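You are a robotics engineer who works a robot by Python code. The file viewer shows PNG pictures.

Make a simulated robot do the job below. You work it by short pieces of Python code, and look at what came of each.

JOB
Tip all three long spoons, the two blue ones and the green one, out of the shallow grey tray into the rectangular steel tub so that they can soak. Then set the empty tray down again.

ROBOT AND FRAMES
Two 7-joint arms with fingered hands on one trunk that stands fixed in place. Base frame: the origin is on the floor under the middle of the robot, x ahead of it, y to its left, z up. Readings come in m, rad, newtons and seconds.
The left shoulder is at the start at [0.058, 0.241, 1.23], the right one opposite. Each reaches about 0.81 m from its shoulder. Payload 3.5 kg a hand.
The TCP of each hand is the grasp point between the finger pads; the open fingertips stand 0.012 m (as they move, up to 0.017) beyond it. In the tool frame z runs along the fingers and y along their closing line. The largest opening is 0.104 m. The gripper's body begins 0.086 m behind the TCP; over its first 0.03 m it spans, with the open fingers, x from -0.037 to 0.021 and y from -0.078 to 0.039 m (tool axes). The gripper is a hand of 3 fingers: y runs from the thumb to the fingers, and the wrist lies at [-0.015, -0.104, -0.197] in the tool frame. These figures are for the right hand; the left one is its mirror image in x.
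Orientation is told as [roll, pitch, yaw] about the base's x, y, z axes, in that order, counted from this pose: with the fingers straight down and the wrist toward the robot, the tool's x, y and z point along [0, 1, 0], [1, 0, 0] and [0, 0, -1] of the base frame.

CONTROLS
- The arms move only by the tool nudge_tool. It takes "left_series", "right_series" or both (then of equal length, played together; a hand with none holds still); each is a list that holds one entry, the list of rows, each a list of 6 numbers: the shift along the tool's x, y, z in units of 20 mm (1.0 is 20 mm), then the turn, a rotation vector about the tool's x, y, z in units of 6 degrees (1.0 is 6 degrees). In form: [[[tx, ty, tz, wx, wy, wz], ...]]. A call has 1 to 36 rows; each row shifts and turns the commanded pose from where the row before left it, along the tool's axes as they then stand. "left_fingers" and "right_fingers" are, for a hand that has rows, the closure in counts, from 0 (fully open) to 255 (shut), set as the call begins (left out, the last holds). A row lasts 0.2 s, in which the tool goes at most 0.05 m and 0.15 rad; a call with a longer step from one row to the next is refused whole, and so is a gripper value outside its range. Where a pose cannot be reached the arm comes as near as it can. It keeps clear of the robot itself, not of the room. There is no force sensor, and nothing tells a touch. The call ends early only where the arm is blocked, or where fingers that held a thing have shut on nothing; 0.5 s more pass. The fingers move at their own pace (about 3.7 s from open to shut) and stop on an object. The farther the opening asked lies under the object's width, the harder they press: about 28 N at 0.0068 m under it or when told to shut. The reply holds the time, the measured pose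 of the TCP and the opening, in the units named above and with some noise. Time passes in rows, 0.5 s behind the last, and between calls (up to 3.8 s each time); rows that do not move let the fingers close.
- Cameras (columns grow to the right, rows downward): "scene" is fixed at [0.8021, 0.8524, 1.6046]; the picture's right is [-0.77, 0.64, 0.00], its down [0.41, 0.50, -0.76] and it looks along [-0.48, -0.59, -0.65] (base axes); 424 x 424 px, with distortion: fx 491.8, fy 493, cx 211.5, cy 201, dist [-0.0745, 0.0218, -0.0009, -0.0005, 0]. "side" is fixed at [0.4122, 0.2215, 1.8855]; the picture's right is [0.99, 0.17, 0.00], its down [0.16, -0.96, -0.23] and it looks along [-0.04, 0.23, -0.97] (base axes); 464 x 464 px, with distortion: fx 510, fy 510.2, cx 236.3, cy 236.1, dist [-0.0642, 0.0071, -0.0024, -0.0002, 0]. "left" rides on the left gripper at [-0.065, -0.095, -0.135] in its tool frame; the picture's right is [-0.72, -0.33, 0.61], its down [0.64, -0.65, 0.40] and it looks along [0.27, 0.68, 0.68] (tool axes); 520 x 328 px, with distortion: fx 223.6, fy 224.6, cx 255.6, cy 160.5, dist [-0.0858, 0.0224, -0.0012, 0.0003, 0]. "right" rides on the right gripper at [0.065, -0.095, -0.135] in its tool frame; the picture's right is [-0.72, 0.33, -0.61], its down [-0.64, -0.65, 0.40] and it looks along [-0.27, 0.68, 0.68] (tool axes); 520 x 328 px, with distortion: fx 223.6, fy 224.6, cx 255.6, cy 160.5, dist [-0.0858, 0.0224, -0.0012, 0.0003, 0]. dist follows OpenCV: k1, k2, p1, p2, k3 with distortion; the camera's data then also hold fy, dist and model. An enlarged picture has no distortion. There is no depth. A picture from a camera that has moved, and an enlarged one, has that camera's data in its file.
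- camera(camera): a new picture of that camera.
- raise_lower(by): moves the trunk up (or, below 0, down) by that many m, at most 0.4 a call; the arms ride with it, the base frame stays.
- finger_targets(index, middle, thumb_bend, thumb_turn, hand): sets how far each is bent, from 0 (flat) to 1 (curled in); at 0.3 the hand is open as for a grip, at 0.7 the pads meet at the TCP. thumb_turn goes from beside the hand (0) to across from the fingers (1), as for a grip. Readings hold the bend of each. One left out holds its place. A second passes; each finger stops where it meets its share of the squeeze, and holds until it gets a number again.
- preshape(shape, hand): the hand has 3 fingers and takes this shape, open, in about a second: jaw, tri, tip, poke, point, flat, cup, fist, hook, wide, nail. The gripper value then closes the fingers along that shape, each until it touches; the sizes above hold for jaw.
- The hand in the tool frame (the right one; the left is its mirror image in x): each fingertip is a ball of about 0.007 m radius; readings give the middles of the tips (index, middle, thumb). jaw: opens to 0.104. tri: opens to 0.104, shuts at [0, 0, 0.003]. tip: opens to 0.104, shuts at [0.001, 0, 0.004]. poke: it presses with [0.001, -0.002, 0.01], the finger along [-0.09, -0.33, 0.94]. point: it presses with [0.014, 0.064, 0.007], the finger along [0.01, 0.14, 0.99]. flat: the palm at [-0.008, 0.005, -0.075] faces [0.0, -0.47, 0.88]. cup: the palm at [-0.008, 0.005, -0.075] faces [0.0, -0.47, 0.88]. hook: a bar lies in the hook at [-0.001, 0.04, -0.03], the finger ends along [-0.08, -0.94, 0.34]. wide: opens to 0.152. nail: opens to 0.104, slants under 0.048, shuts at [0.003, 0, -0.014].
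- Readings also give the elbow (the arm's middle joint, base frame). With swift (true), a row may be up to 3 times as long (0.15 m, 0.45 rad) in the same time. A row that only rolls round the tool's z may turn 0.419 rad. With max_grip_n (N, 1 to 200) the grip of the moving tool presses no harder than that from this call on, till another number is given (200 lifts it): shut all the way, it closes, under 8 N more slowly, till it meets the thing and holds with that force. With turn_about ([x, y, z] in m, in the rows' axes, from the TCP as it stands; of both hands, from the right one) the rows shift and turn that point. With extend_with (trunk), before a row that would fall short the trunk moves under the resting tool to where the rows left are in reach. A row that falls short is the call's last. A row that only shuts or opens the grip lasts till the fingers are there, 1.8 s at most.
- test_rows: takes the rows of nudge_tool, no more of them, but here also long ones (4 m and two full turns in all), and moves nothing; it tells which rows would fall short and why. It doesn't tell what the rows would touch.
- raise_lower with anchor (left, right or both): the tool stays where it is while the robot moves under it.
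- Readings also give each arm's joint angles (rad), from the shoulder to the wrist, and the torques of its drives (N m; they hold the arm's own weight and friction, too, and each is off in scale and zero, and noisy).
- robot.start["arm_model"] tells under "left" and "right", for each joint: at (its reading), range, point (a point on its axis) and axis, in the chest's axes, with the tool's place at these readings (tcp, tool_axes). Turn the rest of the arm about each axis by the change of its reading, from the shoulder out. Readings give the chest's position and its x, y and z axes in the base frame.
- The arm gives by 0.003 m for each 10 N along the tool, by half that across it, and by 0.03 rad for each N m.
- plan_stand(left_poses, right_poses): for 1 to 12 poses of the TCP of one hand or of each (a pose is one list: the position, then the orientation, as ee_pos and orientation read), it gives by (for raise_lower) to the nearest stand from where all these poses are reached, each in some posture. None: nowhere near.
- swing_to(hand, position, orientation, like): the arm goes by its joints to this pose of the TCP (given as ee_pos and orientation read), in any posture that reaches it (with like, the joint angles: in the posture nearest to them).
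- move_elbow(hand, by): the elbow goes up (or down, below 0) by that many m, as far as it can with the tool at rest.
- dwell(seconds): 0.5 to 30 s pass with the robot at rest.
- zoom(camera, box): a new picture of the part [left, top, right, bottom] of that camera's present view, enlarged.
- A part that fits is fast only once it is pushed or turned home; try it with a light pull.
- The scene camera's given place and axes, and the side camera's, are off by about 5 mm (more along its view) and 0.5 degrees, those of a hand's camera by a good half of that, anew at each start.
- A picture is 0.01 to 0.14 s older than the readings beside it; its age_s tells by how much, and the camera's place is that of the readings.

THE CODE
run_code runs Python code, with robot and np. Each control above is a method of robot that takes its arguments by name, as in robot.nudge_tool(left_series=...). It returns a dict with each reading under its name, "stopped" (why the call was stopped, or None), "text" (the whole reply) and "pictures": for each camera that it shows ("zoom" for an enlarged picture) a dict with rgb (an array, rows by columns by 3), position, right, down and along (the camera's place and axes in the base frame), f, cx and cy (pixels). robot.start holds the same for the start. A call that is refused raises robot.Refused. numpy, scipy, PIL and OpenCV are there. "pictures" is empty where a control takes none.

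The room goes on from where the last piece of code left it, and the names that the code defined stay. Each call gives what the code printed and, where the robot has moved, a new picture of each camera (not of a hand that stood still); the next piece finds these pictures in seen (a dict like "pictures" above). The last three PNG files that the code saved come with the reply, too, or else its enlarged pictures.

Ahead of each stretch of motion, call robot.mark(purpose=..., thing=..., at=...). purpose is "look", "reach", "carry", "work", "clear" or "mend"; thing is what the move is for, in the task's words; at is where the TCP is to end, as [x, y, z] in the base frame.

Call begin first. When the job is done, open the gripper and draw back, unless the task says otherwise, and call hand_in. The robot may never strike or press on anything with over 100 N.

Request:
begin()

```text
The code runs in /workdir/runs/start0.
t: 0.0
left_ee_pos: [0.301, 0.4299, 1.2869]
left_orientation: [0.001, 0.003, -0.002]
left_opening: 0.1037
left_shape: jaw
left_bend: [0.3, 0.3, 0.3, 0.97]
left_fingertips: [[-0.0056, 0.0586, 0.0037], [0.0112, 0.0582, 0.004], [-0.0004, -0.0584, 0.0019]]
left_joint angles: [-0.049, 1.567, 1.23, 2.033, 1.77, -1.953, 0.497]
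left_joint torques: [3.87, 8.03, 2.38, -3.16, -0.01, 0.66, 0.05]
left_elbow: [0.0722, 0.5402, 1.2531]
right_ee_pos: [0.4033, 0.0745, 1.2132]
right_orientation: [0.001, -0.001, 0.001]
right_opening: 0.1034
right_shape: jaw
right_bend: [0.3, 0.3, 0.3, 0.97]
right_fingertips: [[0.0056, 0.0578, 0.0033], [-0.0103, 0.059, 0.0035], [0.0003, -0.0602, 0.0017]]
right_joint angles: [2.087, 0.003, -1.344, 1.712, -1.778, 1.822, -1.487]
right_joint torques: [7.29, 1.87, 4.87, -1.98, -0.69, 0.02, -0.14]
right_elbow: [0.3319, -0.216, 1.3573]
trunk travel left (down, up): [-0.326, 0.428]
chest position: [0.0395, 0.0001, 1.2324]
chest axes: [[0.9942, 0.0004, -0.1072], [-0.0004, 1.0, 0.0], [0.1072, 0.0, 0.9942]]
at 0 s; pictures: scene, right, left, side
```

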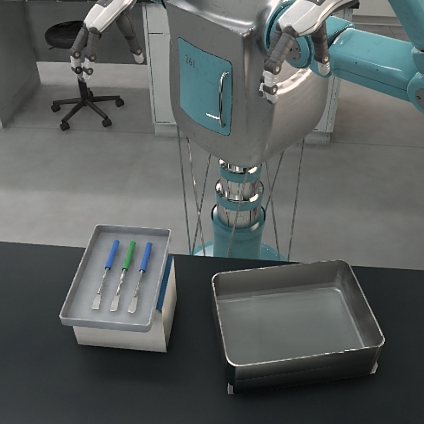

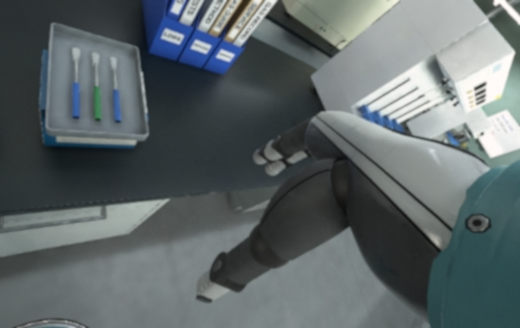

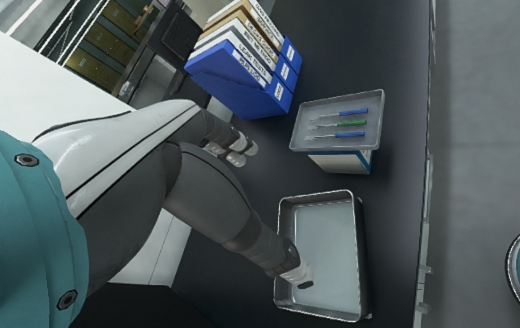

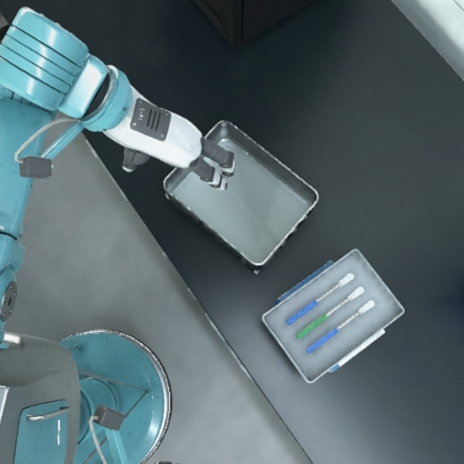

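```python
import numpy as np, cv2, json
from PIL import Image
S=robot.start
print(S.keys())
print(json.dumps(S['arm_model'],default=str))
for k,p in S['pictures'].items():
    print(k,{a:b for a,b in p.items() if a!='rgb'})
z1=robot.zoom(camera='scene',box=[40,205,200,365])
z2=robot.zoom(camera='side',box=[250,235,415,400])
z3=robot.zoom(camera='scene',box=[195,230,400,420])
for z in (z1,z2,z3):
    p=z['pictures']['zoom']; print(p['rgb'].shape,{a:b for a,b in p.items() if a!='rgb'})
```

```text
dict_keys(['stopped', 'text', 't', 'left_ee_pos', 'left_orientation', 'left_opening', 'left_shape', 'left_bend', 'left_fingertips', 'left_joint angles', 'left_joint torques', 'left_elbow', 'right_ee_pos', 'right_orientation', 'right_opening', 'right_shape', 'right_bend', 'right_fingertips', 'right_joint angles', 'right_joint torques', 'right_elbow', 'trunk travel left (down, up)', 'chest position', 'chest axes', 'pictures', 'arm_model'])
{"left": {"at": [-0.04835, 1.56713, 1.22958, 2.03296, 1.76907, -1.95267, 0.49672], "range": [[-1.15192, 2.96706], [-0.40143, 2.56563], [-2.56563, 2.56563], [0.03491, 2.51327], [-2.86234, 2.86234], [-2.00713, 2.00713], [-3.00197, 3.00197]], "point": [[0.02, 0.1735, 0.0], [0.02, 0.2405, 0.0], [0.02, 0.331, -0.0003], [0.0309, 0.5422, 0.0255], [0.066, 0.5285, 0.1111], [0.1304, 0.4447, 0.2682], [0.168, 0.4447, 0.2281]], "axis": [[0.0, -1.0, 0.0], [0.9988, 0.0, -0.0483], [0.0002, -1.0, 0.0037], [0.9251, -0.0012, -0.3798], [-0.34, 0.4428, -0.8296], [-0.3481, -0.8788, -0.3264], [-0.684, 0.0, 0.7295]], "slides": [false, false, false, false, false, false, false], "tcp": [0.2554, 0.4296, 0.0833], "tool_axes": [[0.0005, 1.0, 0.0005], [0.9942, -0.0006, 0.1073], [0.1073, 0.0004, -0.9942]]}, "right": {"at": [2.08759, 0.00419, -1.34408, 1.71304, -1.77919, 1.82195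, -1.48667], "range": [[-1.15192, 2.96706], [-0.40143, 2.56563], [-2.56563, 2.56563], [0.03491, 2.51327], [-2.86234, 2.86234], [-2.00713, 2.00713], [-3.00197, 3.00197]], "point": [[0.02, -0.1735, 0.0], [0.02, -0.2405, 0.0], [0.0987, -0.2409, 0.0447], [0.2791, -0.2138, 0.1547], [0.2829, -0.124, 0.1807], [0.2395, 0.0587, 0.2045], [0.2771, 0.0587, 0.1643]], "axis": [[0.0, -1.0, 0.0], [0.4941, 0.0, -0.8694], [0.8694, -0.0043, 0.4941], [-0.4823, -0.2248, 0.8467], [-0.2296, 0.9652, 0.1254], [-0.7273, -0.0845, -0.6811], [0.6835, -0.0001, -0.7299]], "slides": [false, false, false, false, false, false, false], "tcp": [0.3644, 0.0738, 0.0195], "tool_axes": [[-0.0002, 1.0, -0.0003], [0.9943, 0.0003, 0.1066], [0.1066, -0.0003, -0.9943]]}}
scene {'position': array([0.8021, 0.8524, 1.6046]), 'right': array([-0.7713,  0.6365,  0.    ]), 'down': array([ 0.4127,  0.5001, -0.7613]), 'along': array([-0.4845, -0.5872, -0.6484]), 'f': 491.8, 'cx': 211.5, 'cy': 201.0, 'fy': 493.0, 'dist': array([-0.0745,  0.0218, -0.0009, -0.0005,  0.    ]), 'model': 'radial', 'age_s': 0.06}
right {'position': array([0.3076, 0.1404, 1.3467]), 'right': array([ 0.3273, -0.7189,  0.6132]), 'down': array([-0.6527, -0.6413, -0.4033]), 'along': array([ 0.6832, -0.2683, -0.6791]), 'f': 223.6, 'cx': 255.6, 'cy': 160.5, 'fy': 224.6, 'dist': array([-0.0858,  0.0224, -0.0012,  0.0003,  0.    ]), 'model': 'radial', 'age_s': 0.03}
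left {'position': array([0.2062, 0.3663, 1.4222]), 'right': array([-0.3249, -0.7191, -0.6144]), 'down': array([-0.6526,  0.6405, -0.4048]), 'along': array([ 0.6846,  0.2694, -0.6773]), 'f': 223.6, 'cx': 255.6, 'cy': 160.5, 'fy': 224.6, 'dist': array([-0.0858,  0.0224, -0.0012,  0.0003,  0.    ]), 'model': 'radial', 'age_s': 0.043}
side {'position': array([0.4122, 0.2215, 1.8855]), 'right': array([0.9858, 0.1678, 0.    ]), 'down': array([ 0.1633, -0.9591, -0.2312]), 'along': array([-0.0388,  0.2279, -0.9729]), 'f': 510.0, 'cx': 236.3, 'cy': 236.1, 'fy': 510.2, 'dist': array([-0.0642,  0.0071, -0.0024, -0.0002,  0.    ]), 'model': 'radial', 'age_s': 0.088}
(424, 424, 3) {'position': array([0.8021, 0.8524, 1.6046]), 'right': array([-0.7713,  0.6365,  0.    ]), 'down': array([ 0.4127,  0.5001, -0.7613]), 'along': array([-0.4845, -0.5872, -0.6484]), 'f': 1280.4, 'cx': 453.9, 'cy': -10.1, 'age_s': 0.06}
(464, 464, 3) {'position': array([0.4122, 0.2215, 1.8855]), 'right': array([0.9858, 0.1678, 0.    ]), 'down': array([ 0.1633, -0.9591, -0.2312]), 'along': array([-0.0388,  0.2279, -0.9729]), 'f': 1408.8, 'cx': -38.0, 'cy': 3.0, 'age_s': 0.088}
(424, 424, 3) {'position': array([0.8021, 0.8524, 1.6046]), 'right': array([-0.7713,  0.6365,  0.    ]), 'down': array([ 0.4127,  0.5001, -0.7613]), 'along': array([-0.4845, -0.5872, -0.6484]), 'f': 991.8, 'cx': 33.6, 'cy': -39.8, 'age_s': 0.06}
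at 0 s; pictures: 002_zoom.png, 003_zoom.png, 004_zoom.png
```

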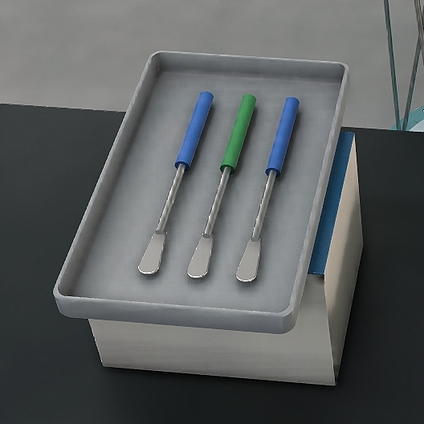

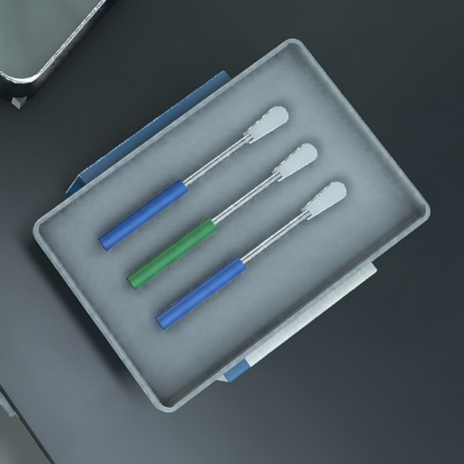

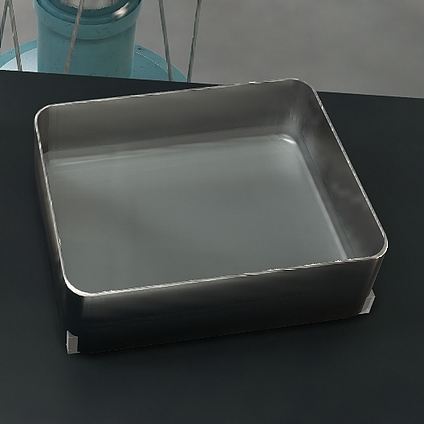

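```python
def ray(p,uv):
    u,v=uv
    if 'dist' in p and p.get('dist') is not None:
        K=np.array([[p['f'],0,p['cx']],[0,p.get('fy',p['f']),p['cy']],[0,0,1.]])
        x,y=cv2.undistortPoints(np.array([[[u,v]]],float),K,np.array(p['dist'],float))[0,0]
    else:
        x=(u-p['cx'])/p['f']; y=(v-p['cy'])/p.get('fy',p['f'])
    d=x*np.array(p['right'])+y*np.array(p['down'])+np.array(p['along'])
    return np.array(p['position']),d/np.linalg.norm(d)
def tri(*obs):
    A=np.zeros((3,3));b=np.zeros(3);R=[]
    for p,uv in obs:
        o,d=ray(p,uv);M=np.eye(3)-np.outer(d,d);A+=M;b+=M@o;R.append((o,M))
    X=np.linalg.solve(A,b)
    return X,[round(float(np.linalg.norm(M@(X-o))),4) for o,M in R]
def onz(p,uv,z):
    o,d=ray(p,uv);return o+d*(z-o[2])/d[2]
def proj(p,X):
    X=np.array(X)-p['position'];c=np.array([X@p['right'],X@p['down'],X@p['along']])
    if p.get('dist') is not None:
        K=np.array([[p['f'],0,p['cx']],[0,p.get('fy',p['f']),p['cy']],[0,0,1.]])
        return cv2.projectPoints(c[None],np.zeros(3),np.zeros(3),K,np.array(p['dist'],float))[0][0,0]
    return np.array([p['f']*c[0]/c[2]+p['cx'],p['f']*c[1]/c[2]+p['cy']])
np.set_printoptions(precision=4,suppress=True)
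A=z1['pictures']['zoom'];B=z2['pictures']['zoom'];C=z3['pictures']['zoom']
for n,a,b in [('near right',(155,52),(164,412)),('near left',(347,66),(33,228)),('far left',(290,315),(296,39)),('far right',(55,293),(430,213))]:
    print(n,tri((A,a),(B,b)))
def big(p,name,s=2):
    Image.fromarray(p['rgb']).resize((p['rgb'].shape[1]*s,p['rgb'].shape[0]*s),Image.BICUBIC).save(name)
z4=robot.zoom(camera='side',box=[155,110,330,285]);D=z4['pictures']['zoom']
z5=robot.zoom(camera='right',box=[10,10,230,160]);E=z5['pictures']['zoom']
z6=robot.zoom(camera='left',box=[260,75,420,185]);F=z6['pictures']['zoom']
big(D,'D.png');big(E,'E.png');big(F,'F.png')
```

```text
near right (array([0.5422, 0.1989, 0.976 ]), [0.0013, 0.0013])
near left (array([0.4443, 0.2973, 0.9749]), [0.0015, 0.0015])
far left (array([0.5948, 0.448 , 0.9782]), [0.0022, 0.0022])
far right (array([0.6926, 0.3485, 0.9796]), [0.0012, 0.0012])
at 0 s; pictures: D.png, E.png, F.png
```

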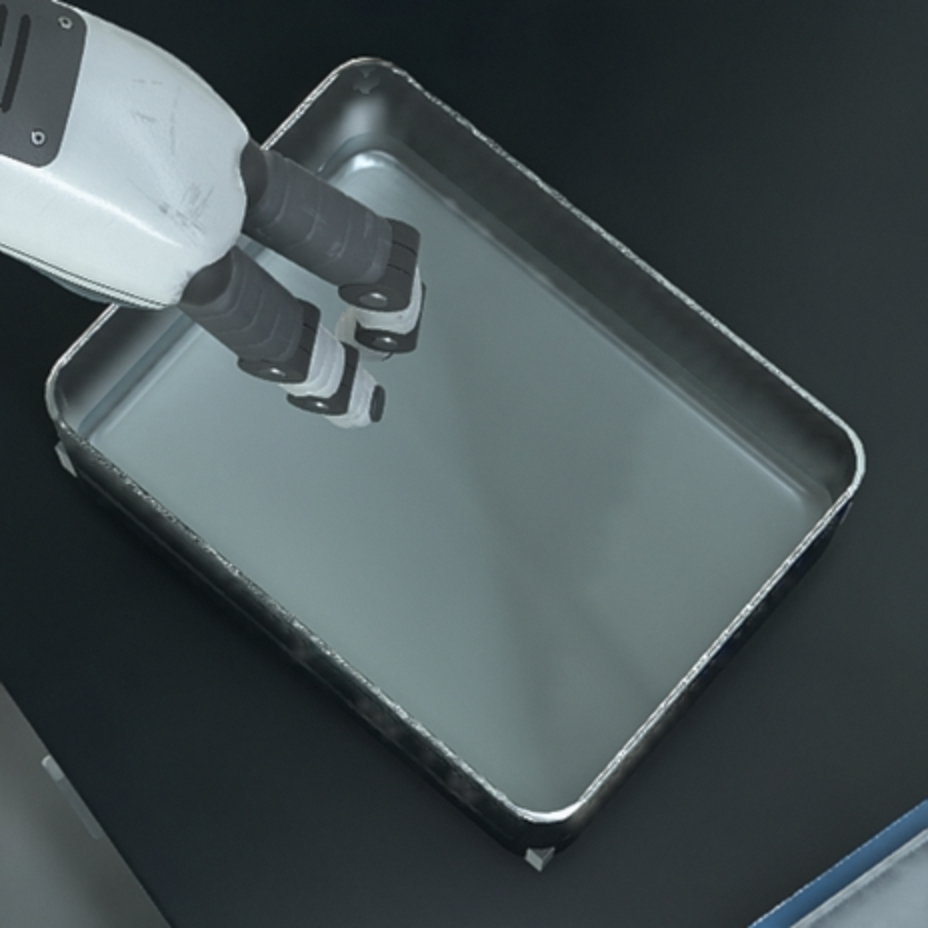

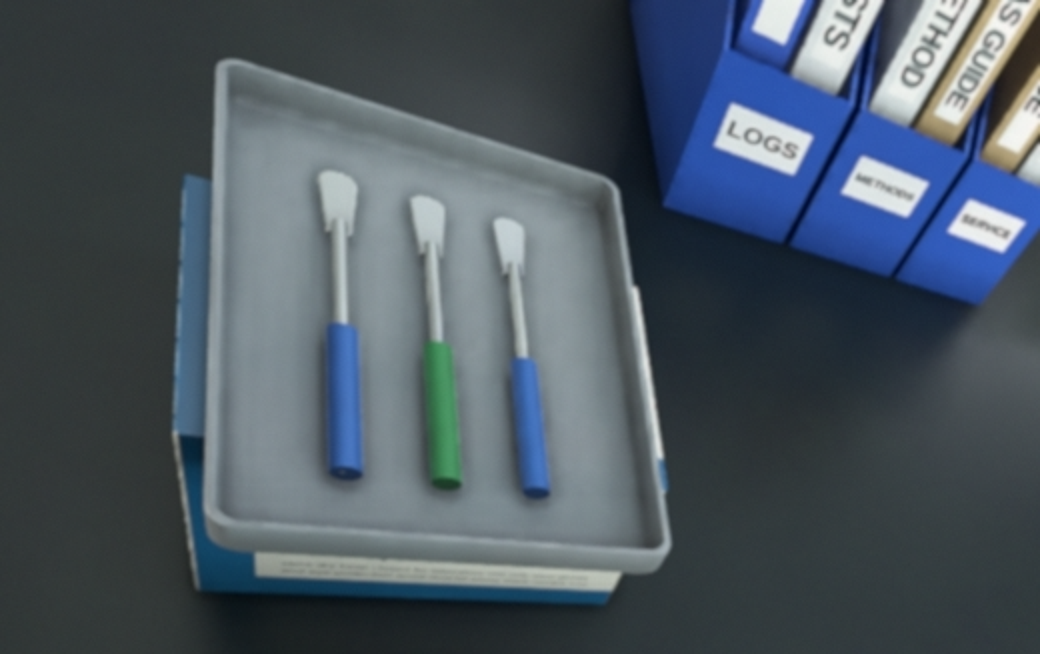

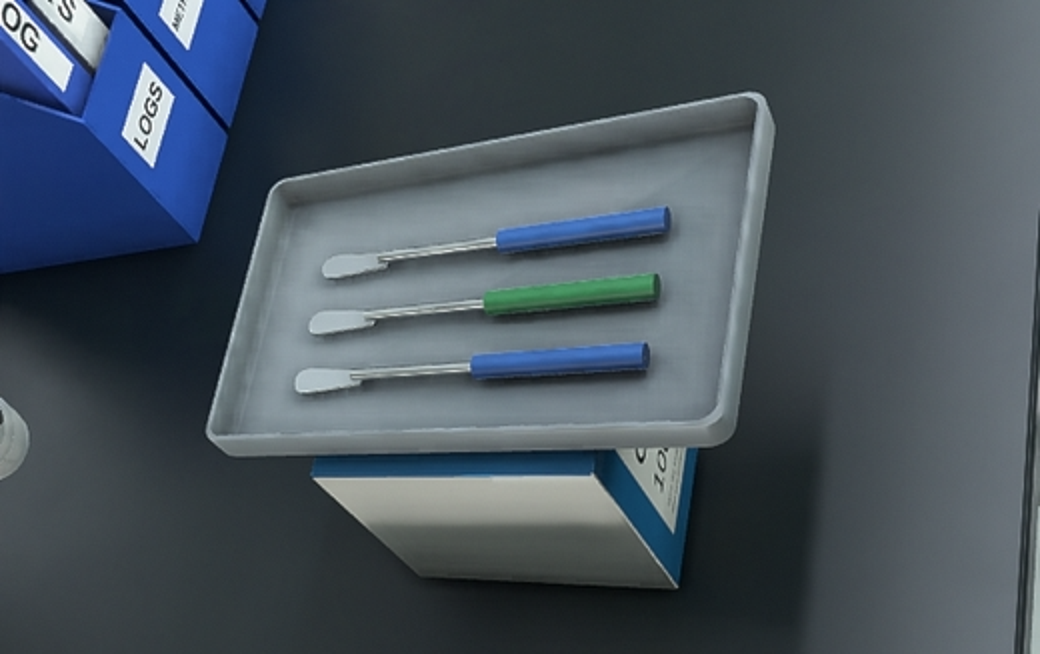

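```python
h=lambda u,v:((u+.5)/2-.5,(v+.5)/2-.5)
print('tray')
print('NR',tri((A,(155,52)),(B,(164,412)),(E,h(668,548)),(F,h(762,95))))
print('NL',tri((A,(347,66)),(B,(33,228)),(E,h(208,520)),(F,h(715,422))))
print('FL',tri((A,(290,315)),(B,(296,39)),(E,h(220,62)),(F,h(208,433))))
print('FR',tri((A,(55,293)),(B,(430,213)),(E,h(615,180)),(F,h(274,183))))
print('tray bottom NL',tri((E,h(212,545)),(F,h(728,443))))
print('tray bottom NR',tri((E,h(660,570)),(F,h(775,127))))
print('box top NL',tri((A,(355,133)),(B,(79,176)),(E,h(174,432)),(F,h(596,476))))
print('box top FL',tri((A,(323,275)),(B,(224,70)),(E,h(185,175)),(F,h(312,476))))
print('box bot NL',tri((A,(364,243)),(E,h(195,590)),(F,h(679,588))))
print('box bot FL',tri((A,(335,386)),(F,h(418,576))))
print('box top FR',tri((B,(377,270)),(E,h(638,288))))
print('box top NR',tri((B,(231,381)),(E,h(668,490))))
print('tub')
print(tri((C,(38,110)),(D,h(545,820))))
print(tri((C,(308,82)),(D,h(48,390))))
print(tri((C,(385,252)),(D,h(365,58))))
print(tri((C,(75,292)),(D,h(863,462))))
print('foot',tri((C,(368,312)),(D,h(365,85))))
z7=robot.zoom(camera='left',box=[250,170,440,328]);G=z7['pictures']['zoom']
big(G,'G.png');big(A,'A.png');big(C,'C.png')
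```

```text
tray
NR (array([0.5428, 0.1996, 0.9835]), [0.0055, 0.0012, 0.004, 0.0081])
NL (array([0.4453, 0.2977, 0.9828]), [0.0055, 0.0019, 0.0059, 0.0084])
FL (array([0.5948, 0.4458, 0.983 ]), [0.0056, 0.0009, 0.0063, 0.0104])
FR (array([0.6923, 0.3474, 0.9845]), [0.0045, 0.0001, 0.004, 0.0079])
tray bottom NL (array([0.436 , 0.2935, 0.9888]), [0.0024, 0.0024])
tray bottom NR (array([0.531 , 0.1989, 0.9843]), [0.001, 0.001])
box top NL (array([0.4697, 0.3372, 0.9627]), [0.0057, 0.0015, 0.0053, 0.0085])
box top FL (array([0.5552, 0.4218, 0.9626]), [0.005, 0.0001, 0.0052, 0.0091])
box bot NL (array([0.469 , 0.3377, 0.8433]), [0.0057, 0.0056, 0.0102])
box bot FL (array([0.5584, 0.4207, 0.8398]), [0.0068, 0.0068])
box top FR (array([0.6686, 0.3103, 0.9593]), [0.002, 0.002])
box top NR (array([0.5848, 0.2258, 0.9567]), [0.0021, 0.0021])
tub
(array([0.4234, 0.3985, 0.9242]), [0.0007, 0.0007])
(array([0.2115, 0.5306, 0.9245]), [0.0027, 0.0027])
(array([0.3065, 0.6841, 0.9233]), [0.0014, 0.0014])
(array([0.5181, 0.5541, 0.9224]), [0.0023, 0.0023])
foot (array([0.3081, 0.6973, 0.857 ]), [0.0074, 0.0074])
at 0 s; pictures: G.png, A.png, C.png
```

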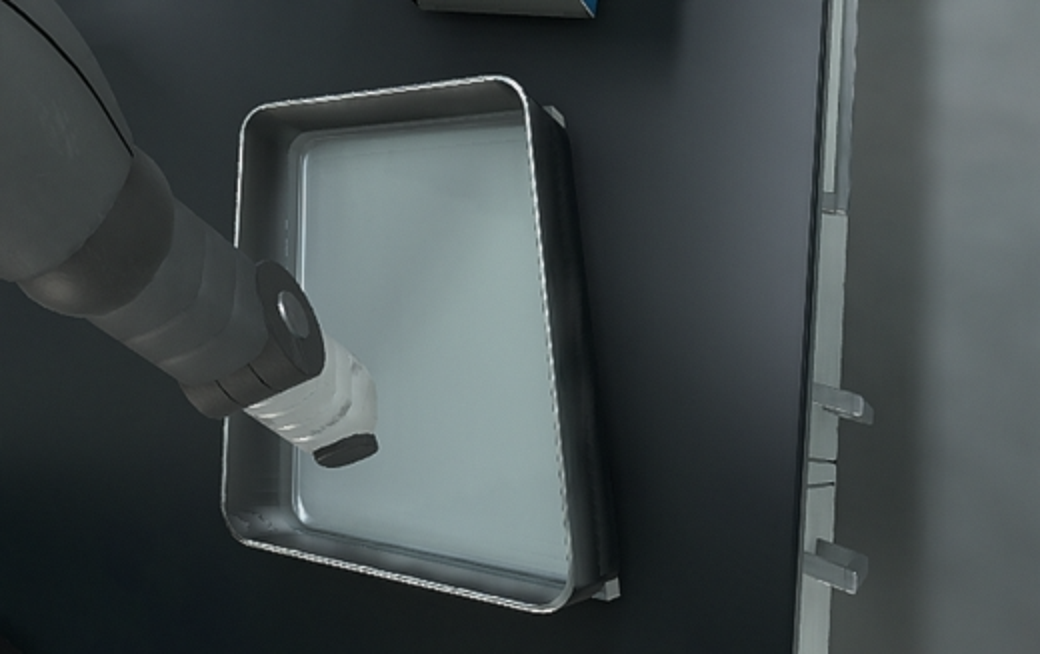

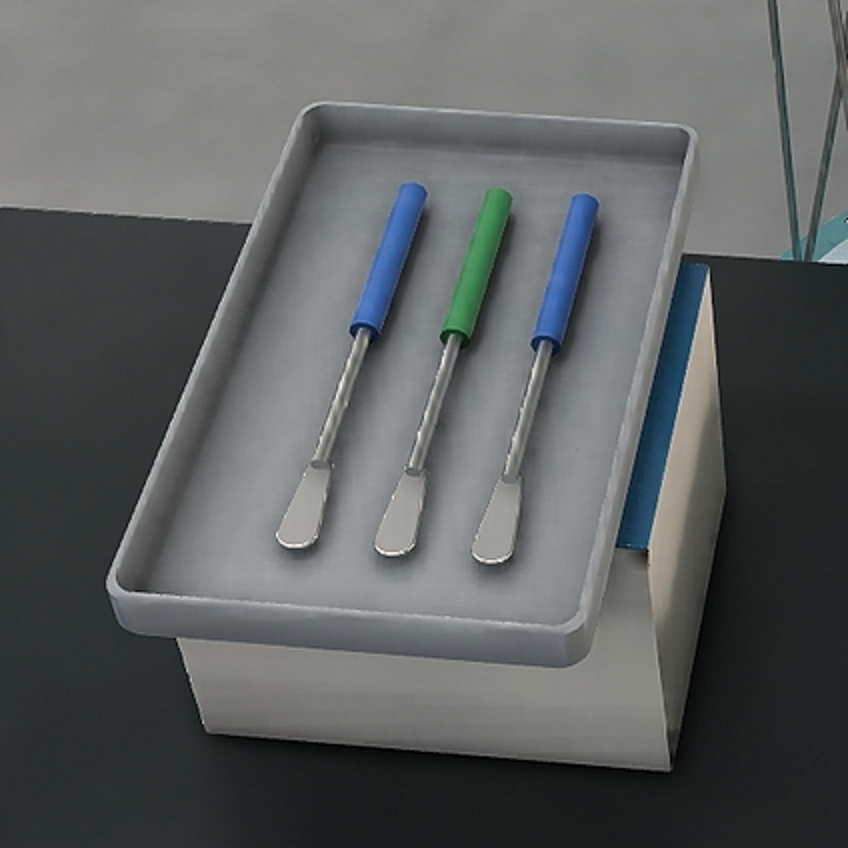

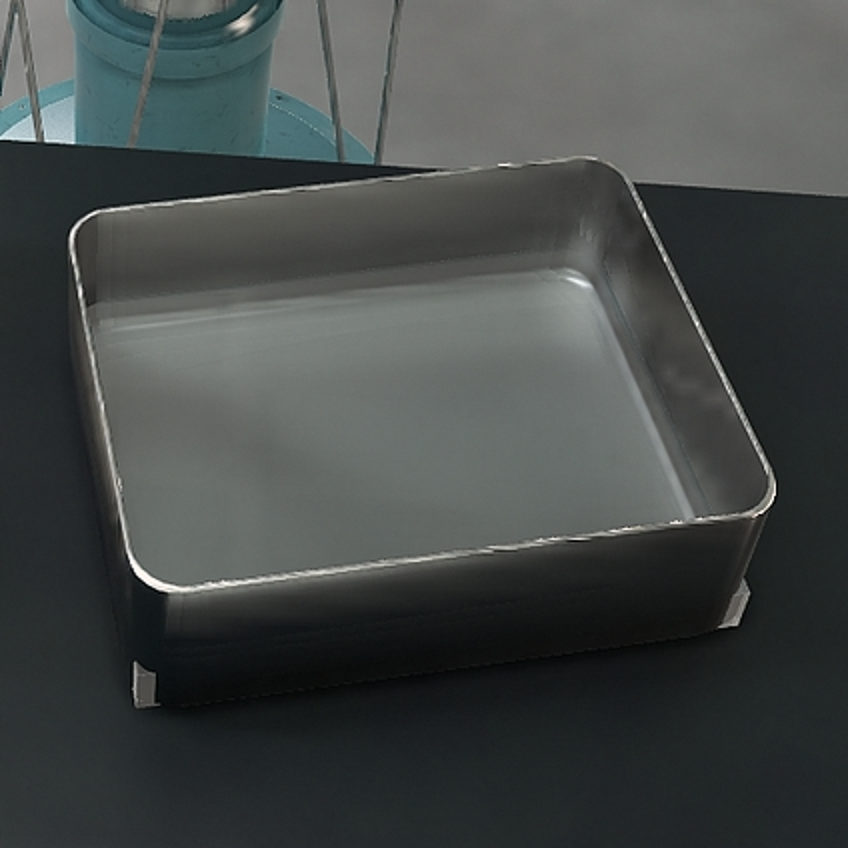

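```python
p1=robot.zoom(camera='scene',box=[60,0,155,95])['pictures']['zoom']
p2=robot.zoom(camera='scene',box=[245,0,355,110])['pictures']['zoom']
p3=robot.zoom(camera='left',box=[120,80,400,310])['pictures']['zoom']
big(p1,'p1.png');big(p2,'p2.png');big(p3,'p3.png')
```

```text
at 0 s; pictures: p1.png, p2.png, p3.png
```

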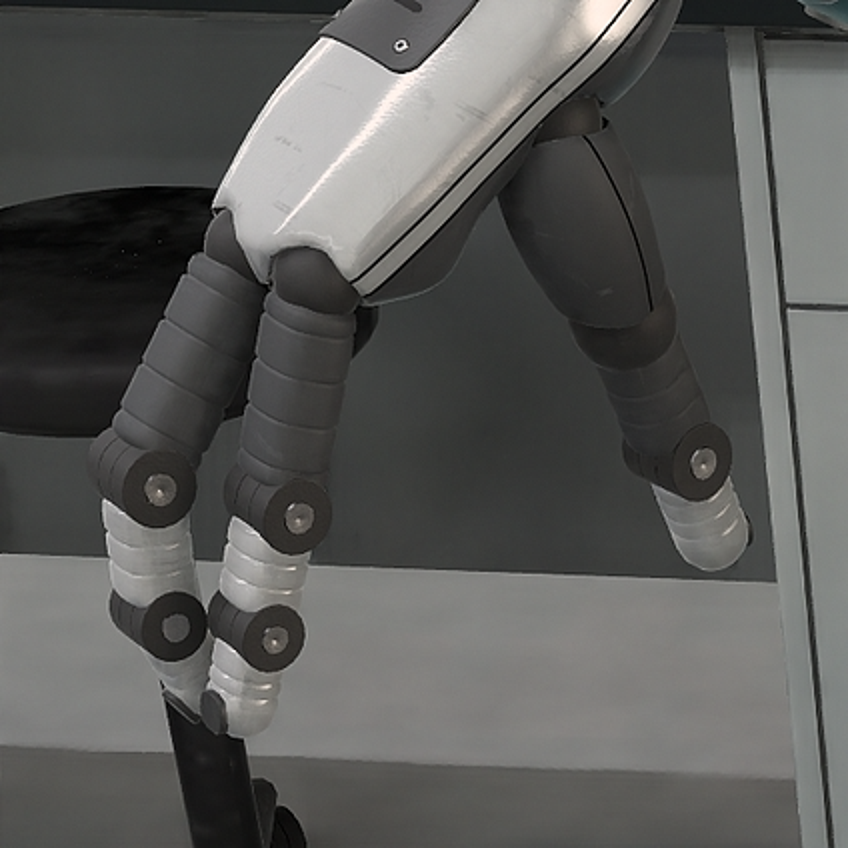

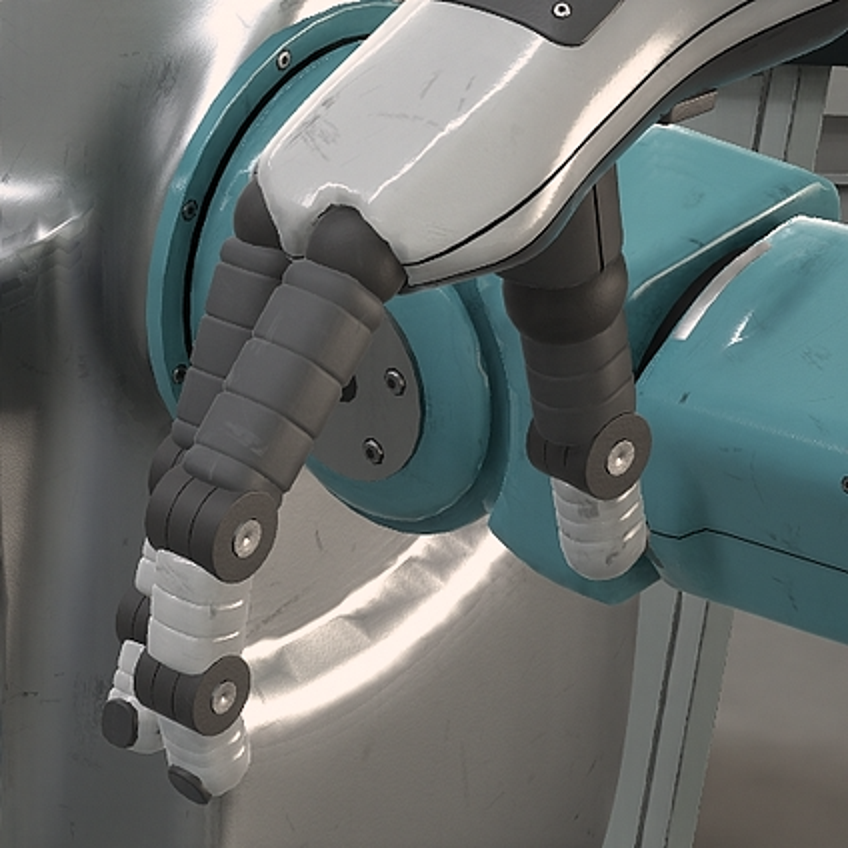

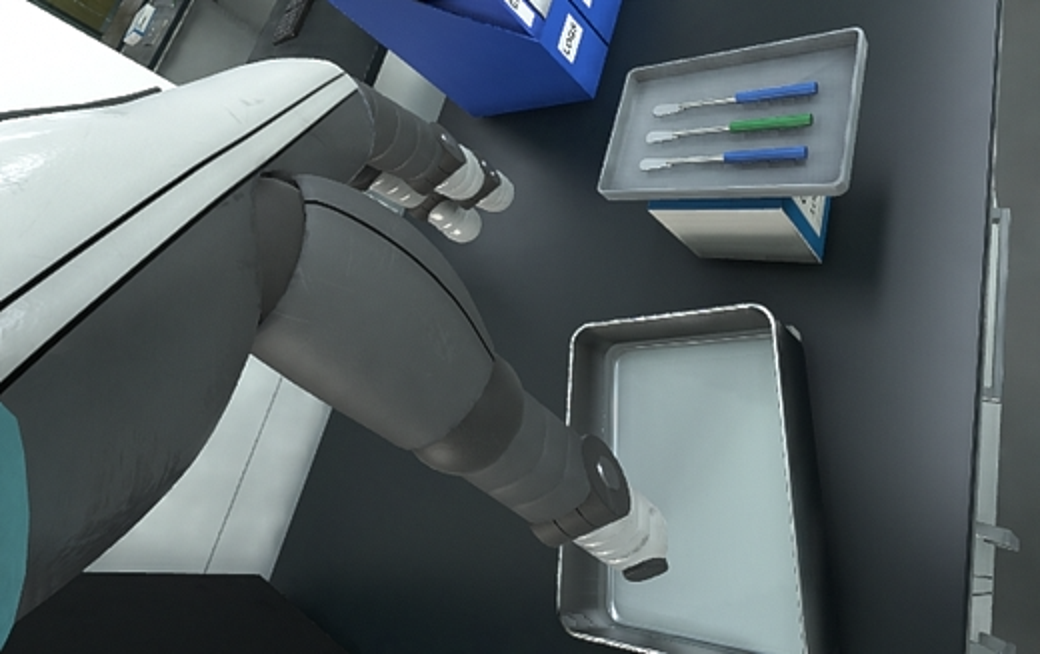

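```python
from scipy.spatial.transform import Rotation as Rot
R0=np.array([[0,1,0],[1,0,0],[0,0,-1.]]).T
def Rof(o): return Rot.from_euler('xyz',o).as_matrix()@R0
def oOf(R): return Rot.from_matrix(R@R0.T).as_euler('xyz')
def tips(r,hand):
    return np.array(r[hand+'_ee_pos'])+np.array(r[hand+'_fingertips'])@Rof(r[hand+'_orientation']).T
def overlay(p,name,pts=(),balls=(),lines=(),s=2):
    im=np.array(Image.fromarray(p['rgb']).resize((p['rgb'].shape[1]*s,p['rgb'].shape[0]*s),Image.BICUBIC)).copy()
    f=lambda X:tuple(np.round((proj(p,X)+.5)*s-.5).astype(int).tolist())
    for X in pts: cv2.drawMarker(im,f(X),(255,0,0),cv2.MARKER_CROSS,10,1)
    for X,r in balls:
        d=(np.array(X)-p['position'])@p['along']
        if d>0.02: cv2.circle(im,f(X),int(r*p['f']*s/d),(255,255,0),1)
    for L in lines:
        for a,b in zip(L[:-1],L[1:]):
            if min((np.array(a)-p['position'])@p['along'],(np.array(b)-p['position'])@p['along'])>0.02: cv2.line(im,f(a),f(b),(255,60,60),1,cv2.LINE_AA)
    if name: Image.fromarray(im).save(name)
    return im
bl=[(t,0.007) for t in tips(S,'left')];br=[(t,0.007) for t in tips(S,'right')]
p4=robot.zoom(camera='side',box=[165,120,245,200])['pictures']['zoom']
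i1=overlay(p1,None,balls=br);i2=overlay(p2,None,balls=bl)
Image.fromarray(np.hstack([i1,i2])).save('o1.png')
overlay(p4,'o2.png',balls=bl);overlay(p3,'o3.png',balls=bl)
print('edge',onz(S['pictures']['side'],(85,137),0.84),onz(S['pictures']['side'],(310,462),0.84))
```

```text
edge [0.0007 0.6329 0.84  ] [0.5866 0.0471 0.84  ]
at 0 s; pictures: o1.png, o2.png, o3.png
```

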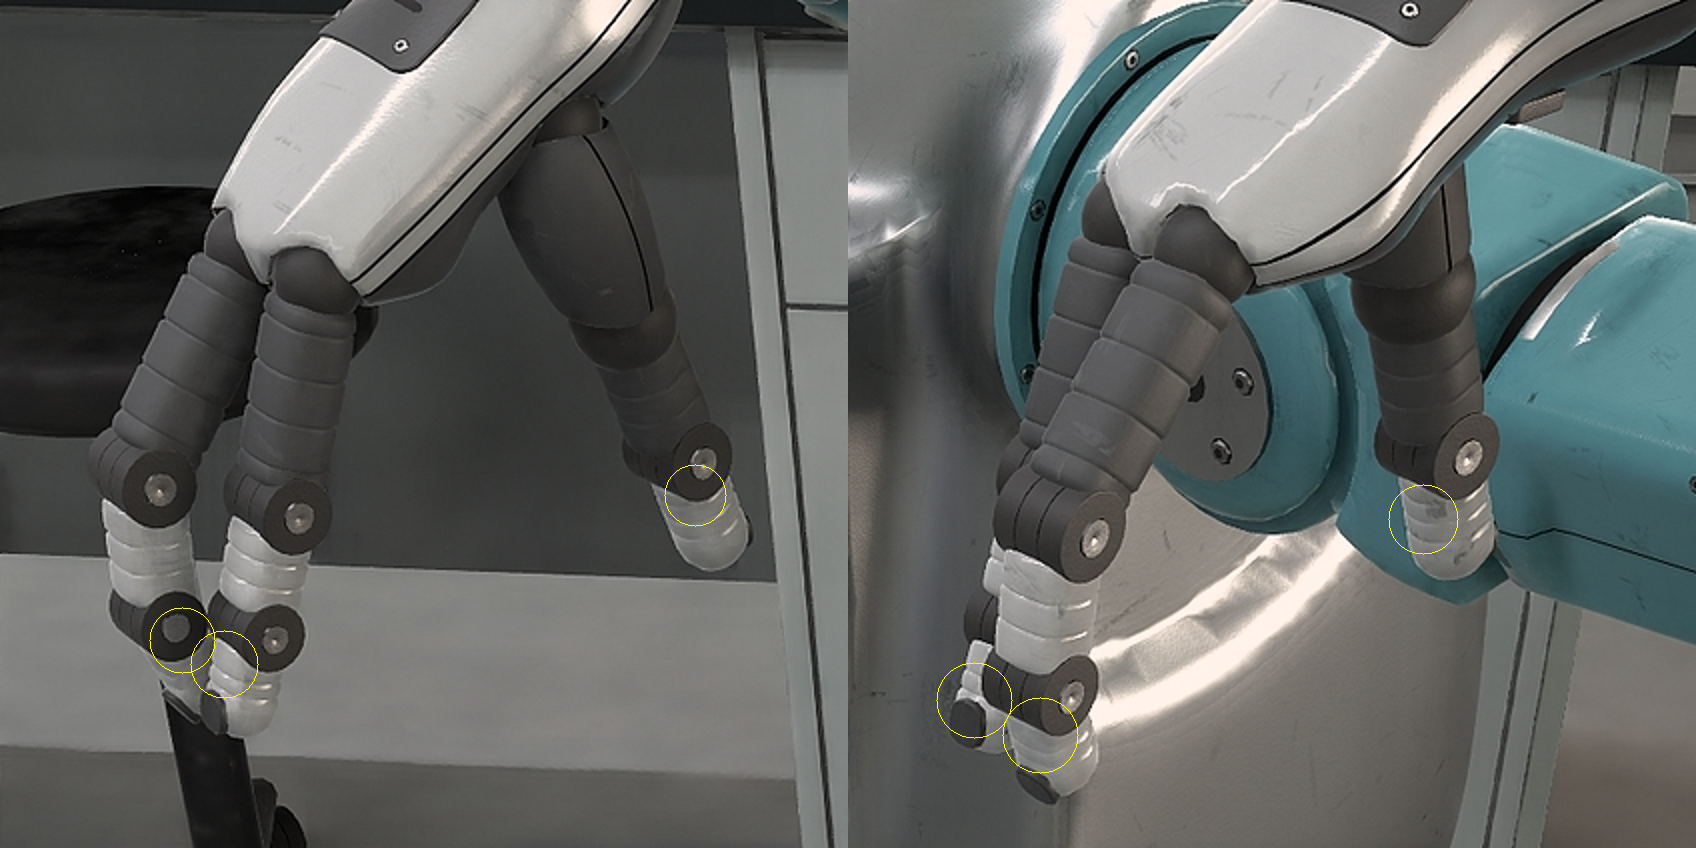

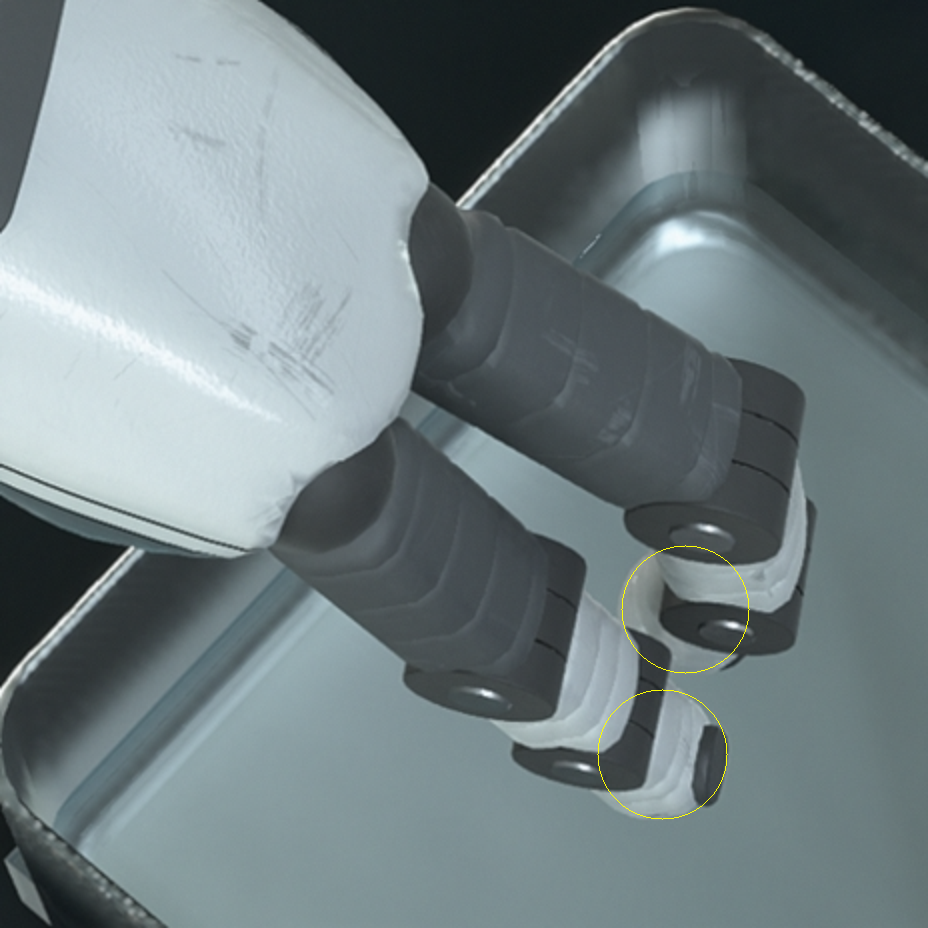

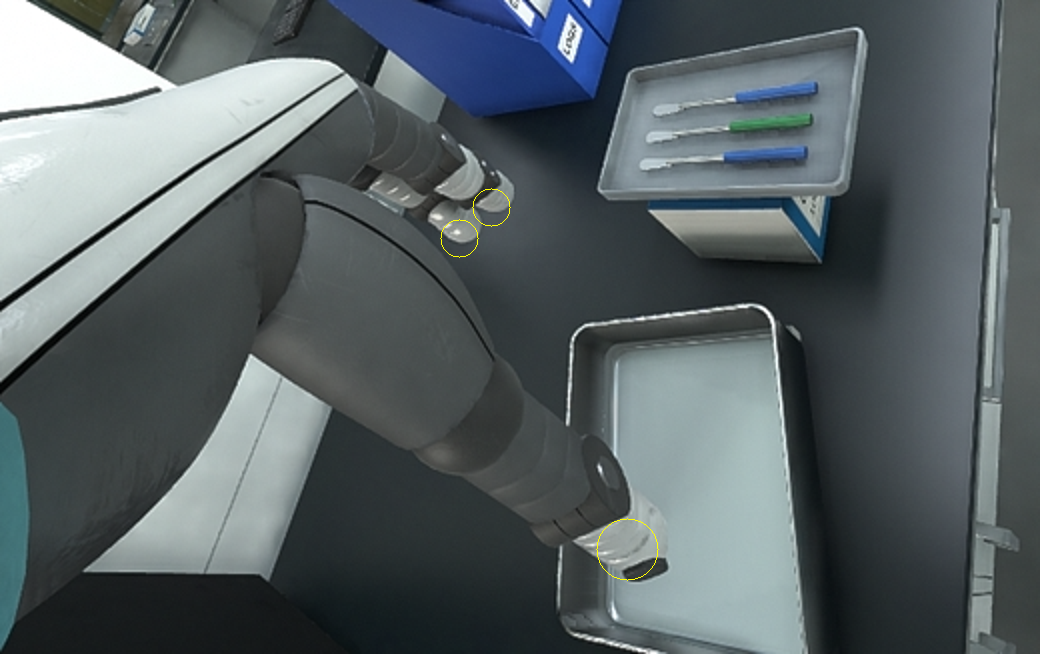

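```python
from scipy.optimize import least_squares
def corr(p,c):
    q=dict(p);M=np.array([p['right'],p['down'],p['along']]).T
    M2=M@Rot.from_rotvec(c[3:]).as_matrix()
    q['position']=np.array(p['position'])+M@c[:3];q['right'],q['down'],q['along']=M2.T
    return q
tl=tips(S,'left');tr=tips(S,'right');PR=S['pictures']['right']
cams=['scene','side','left','right']
fixed=[('scene',p1,h(714,536),tr[2]),('scene',p1,h(243,704),tr[0]),('scene',p2,h(603,538),tl[2]),('scene',p2,h(211,757),tl[1]),('scene',p2,h(142,719),tl[0]),
 ('side',p4,h(655,755),tl[0]),('side',p4,h(683,612),tl[1]),
 ('left',p3,h(495,194),tl[0]),('left',p3,h(461,224),tl[1]),('left',p3,h(632,537),tl[2]),
 ('right',PR,(209,287),tr[2]),('right',PR,(261,156),tr[0]),('right',PR,(273,167),tr[1])]
obs={'NR':[('scene',A,h(309,104)),('side',B,(164,410)),('right',E,h(665,548)),('left',F,h(760,96))],
'NL':[('scene',A,h(693,129)),('side',B,(35,228)),('right',E,h(210,518)),('left',F,h(715,421))],
'FL':[('scene',A,h(578,625)),('side',B,(295,41)),('right',E,h(221,64)),('left',F,h(210,433))],
'FR':[('scene',A,h(111,586)),('side',B,(428,213)),('right',E,h(613,181)),('left',F,h(275,184))],
'bNL':[('scene',A,h(709,266)),('side',B,(79,176)),('right',E,h(174,432)),('left',F,h(596,476))],
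'bFL':[('scene',A,h(647,550)),('side',B,(224,70)),('right',E,h(185,175)),('left',F,h(312,476))],
'bNL0':[('scene',A,h(728,487)),('right',E,h(195,590)),('left',F,h(679,588))],
'bFL0':[('scene',A,h(670,771)),('left',F,h(418,576))],
'bFR':[('side',B,(377,270)),('right',E,h(638,288))],
'bNR':[('side',B,(231,381)),('right',E,h(668,490))],
't1':[('scene',C,h(80,219)),('side',D,h(545,818)),('left',G,h(513,81))],
't2':[('scene',C,h(612,162)),('side',D,h(50,390)),('left',G,h(563,606))],
't3':[('scene',C,h(768,505)),('side',D,h(365,60)),('left',G,h(229,529))],
't4':[('scene',C,h(150,583)),('side',D,h(861,462)),('left',G,h(248,114))],
'hR':[('scene',A,h(389,262)),('side',B,(201,294)),('right',E,h(530,428)),('left',F,h(584,230))],
'hG':[('scene',A,h(477,268)),('side',B,(172,254)),('right',E,h(443,415)),('left',F,h(572,295))],
'hL':[('scene',A,h(565,274)),('side',B,(143,215)),('right',E,h(344,401)),('left',F,h(560,361))]}
names=list(obs)
X0=np.array([tri(*[(p,uv) for c,p,uv in obs[n]])[0] for n in names])
f0={'scene':492,'side':510,'left':224,'right':224}
def res(x):
    c={k:x[6*i:6*i+6] for i,k in enumerate(cams)};X=dict(zip(names,x[24:].reshape(-1,3)));r=[]
    for k in cams:
        s=1 if k in('scene','side') else .6
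        r+=list(c[k]/(s*np.array([.004,.004,.007,.007,.007,.007])))
    for k,p,uv,P in fixed: r+=list((proj(corr(p,c[k]),P)-uv)*f0[k]/p['f']/1.2)
    for n in names:
        for k,p,uv in obs[n]: r+=list((proj(corr(p,c[k]),X[n])-uv)*f0[k]/p['f']/0.5)
    for g in (['NR','NL','FL','FR'],['bNL','bFL','bFR','bNR'],['t1','t2','t3','t4'],['bNL0','bFL0']):
        z=np.array([X[n][2] for n in g]);r+=list((z-z.mean())/.0005)
    return np.array(r)
sol=least_squares(res,np.r_[np.zeros(24),X0.ravel()])
CC={k:sol.x[6*i:6*i+6] for i,k in enumerate(cams)};X=dict(zip(names,sol.x[24:].reshape(-1,3)))
sd=np.sqrt(np.diag(np.linalg.inv(sol.jac.T@sol.jac)))[24:].reshape(-1,3)
print(sol.cost,len(sol.fun));print(CC)
for n,s in zip(names,sd): print(n,X[n],s)
# finger joints of the left hand in the tool frame
RL=Rof(S['left_orientation']);PL=np.array(S['left_ee_pos'])
def onx(p,uv,x,R,P):
    o,d=ray(p,uv);o=R.T@(o-P);d=R.T@d;return o+d*(x-o[0])/d[0]
q2=corr(p2,CC['scene'])
for n,uv,x in [('mid DIP cap',(223,696),.0195),('mid PIP cap',(247,538),.024),('mid MCP',(353,255),.016),('thumb IP cap',(620,457),.006),('thumb MCP',(565,290),-.008)]:
    print(n,onx(q2,h(*uv),x,RL,PL))
```

```text
29.057290950076254 178
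{'scene': array([-0.0009, -0.0015,  0.0069,  0.0064, -0.0042,  0.0019]), 'side': array([-0.0009, -0.0006,  0.0017, -0.0003,  0.0021,  0.0015]), 'left': array([-0.0006,  0.0032,  0.0015, -0.0041, -0.0043, -0.0001]), 'right': array([ 0.0036, -0.0014,  0.0037,  0.0041,  0.0024, -0.0001])}
NR [0.5428 0.2006 0.9888] [0.0012 0.001  0.0016]
NL [0.4464 0.2972 0.9888] [0.0009 0.0008 0.0016]
FL [0.5932 0.443  0.9885] [0.0013 0.0011 0.0016]
FR [0.6901 0.3464 0.9889] [0.0016 0.0011 0.0016]
bNL [0.4705 0.3363 0.9678] [0.001  0.0009 0.0017]
bFL [0.5548 0.4203 0.9677] [0.0013 0.001  0.0017]
bNL0 [0.4696 0.3364 0.8501] [0.0012 0.0011 0.0023]
bFL0 [0.5551 0.4207 0.8501] [0.0015 0.0014 0.0024]
bFR [0.6676 0.3074 0.9677] [0.0017 0.0011 0.0018]
bNR [0.5836 0.2237 0.9677] [0.0014 0.001  0.0017]
t1 [0.4255 0.3968 0.937 ] [0.0011 0.001  0.0019]
t2 [0.218  0.5245 0.9368] [0.0012 0.0013 0.0019]
t3 [0.3118 0.6762 0.9363] [0.0013 0.0017 0.0019]
t4 [0.5188 0.5494 0.9365] [0.0013 0.0013 0.0019]
hR [0.5565 0.2738 0.977 ] [0.0012 0.0009 0.0018]
hG [0.5354 0.2952 0.9772] [0.0012 0.0009 0.0017]
hL [0.5141 0.3165 0.9773] [0.0011 0.0009 0.0017]
mid DIP cap [ 0.0195  0.0666 -0.0143]
mid PIP cap [ 0.024   0.0688 -0.0457]
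mid MCP [ 0.016   0.0405 -0.0839]
thumb IP cap [ 0.006  -0.052  -0.0192]
thumb MCP [-0.008  -0.0464 -0.0487]
at 0 s; pictures: none, as the robot has not moved
```

```python
RR=Rof(S['right_orientation']);PRr=np.array(S['right_ee_pos'])
q1=corr(p1,CC['scene']);q4=corr(p4,CC['side']);q3=corr(p3,CC['left'])
def tray_(p,uv,R,P,mirror=False):
    o,d=ray(p,uv);o=R.T@(o-P);d=R.T@d
    if mirror: o=o*[-1,1,1];d=d*[-1,1,1]
    return o,d
def tri2(*rs):
    A_=np.zeros((3,3));b=np.zeros(3)
    for o,d in rs: M=np.eye(3)-np.outer(d,d);A_+=M;b+=M@o
    Y=np.linalg.solve(A_,b);return Y,[round(float(np.linalg.norm(np.cross(Y-o,d))),4) for o,d in rs]
r1=lambda *uv:tray_(q1,h(*uv),RR,PRr,True)
r2=lambda *uv:tray_(q2,h(*uv),RL,PL)
r3=lambda *uv:tray_(q3,h(*uv),RL,PL)
r4=lambda *uv:tray_(q4,h(*uv),RL,PL)
print('idx PIP cap',tri2(r1(298,518),r4(483,700),r3(449,146)))
print('idx DIP cap',tri2(r1(275,639),r4(578,769),r3(486,169)))
print('mid PIP cap',tri2(r1(160,490),r4(703,537)))
print('mid DIP cap',tri2(r1(175,628),r4(727,631)))
print('idx MCP',tri2(r1(313,275),r4(335,490),r2(272,210)))
print('mid MCP',tri2(r1(245,243),r4(425,262),r2(353,255)))
print('thumb IP cap',tri2(r1(703,463),r3(603,468)))
print('thumb MCP',tri2(r1(622,320),r3(472,412),r2(565,290)))
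print('thumb CMC',tri2(r1(560,130),r3(280,255)))
p5=robot.zoom(camera='left',box=[195,100,285,175])['pictures']['zoom'];big(p5,'p5.png')
```

```text
idx PIP cap (array([-0.0156,  0.0435, -0.0347]), [0.0008, 0.0, 0.0008])
idx DIP cap (array([-0.0138,  0.0522, -0.0115]), [0.0013, 0.0003, 0.0012])
mid PIP cap (array([ 0.0037,  0.0625, -0.0387]), [0.0002, 0.0002])
mid DIP cap (array([ 0.0047,  0.0644, -0.0097]), [0.0002, 0.0002])
idx MCP (array([-0.013 ,  0.0305, -0.0797]), [0.0009, 0.0008, 0.0012])
mid MCP (array([ 0.0101,  0.034 , -0.08  ]), [0.0016, 0.0017, 0.0006])
thumb IP cap (array([-0.011 , -0.0519, -0.0187]), [0.0016, 0.0016])
thumb MCP (array([-0.0047, -0.0416, -0.0502]), [0.0007, 0.0001, 0.0008])
thumb CMC (array([-0.0106, -0.0288, -0.0929]), [0.0001, 0.0001])
at 0 s; pictures: p5.png
```

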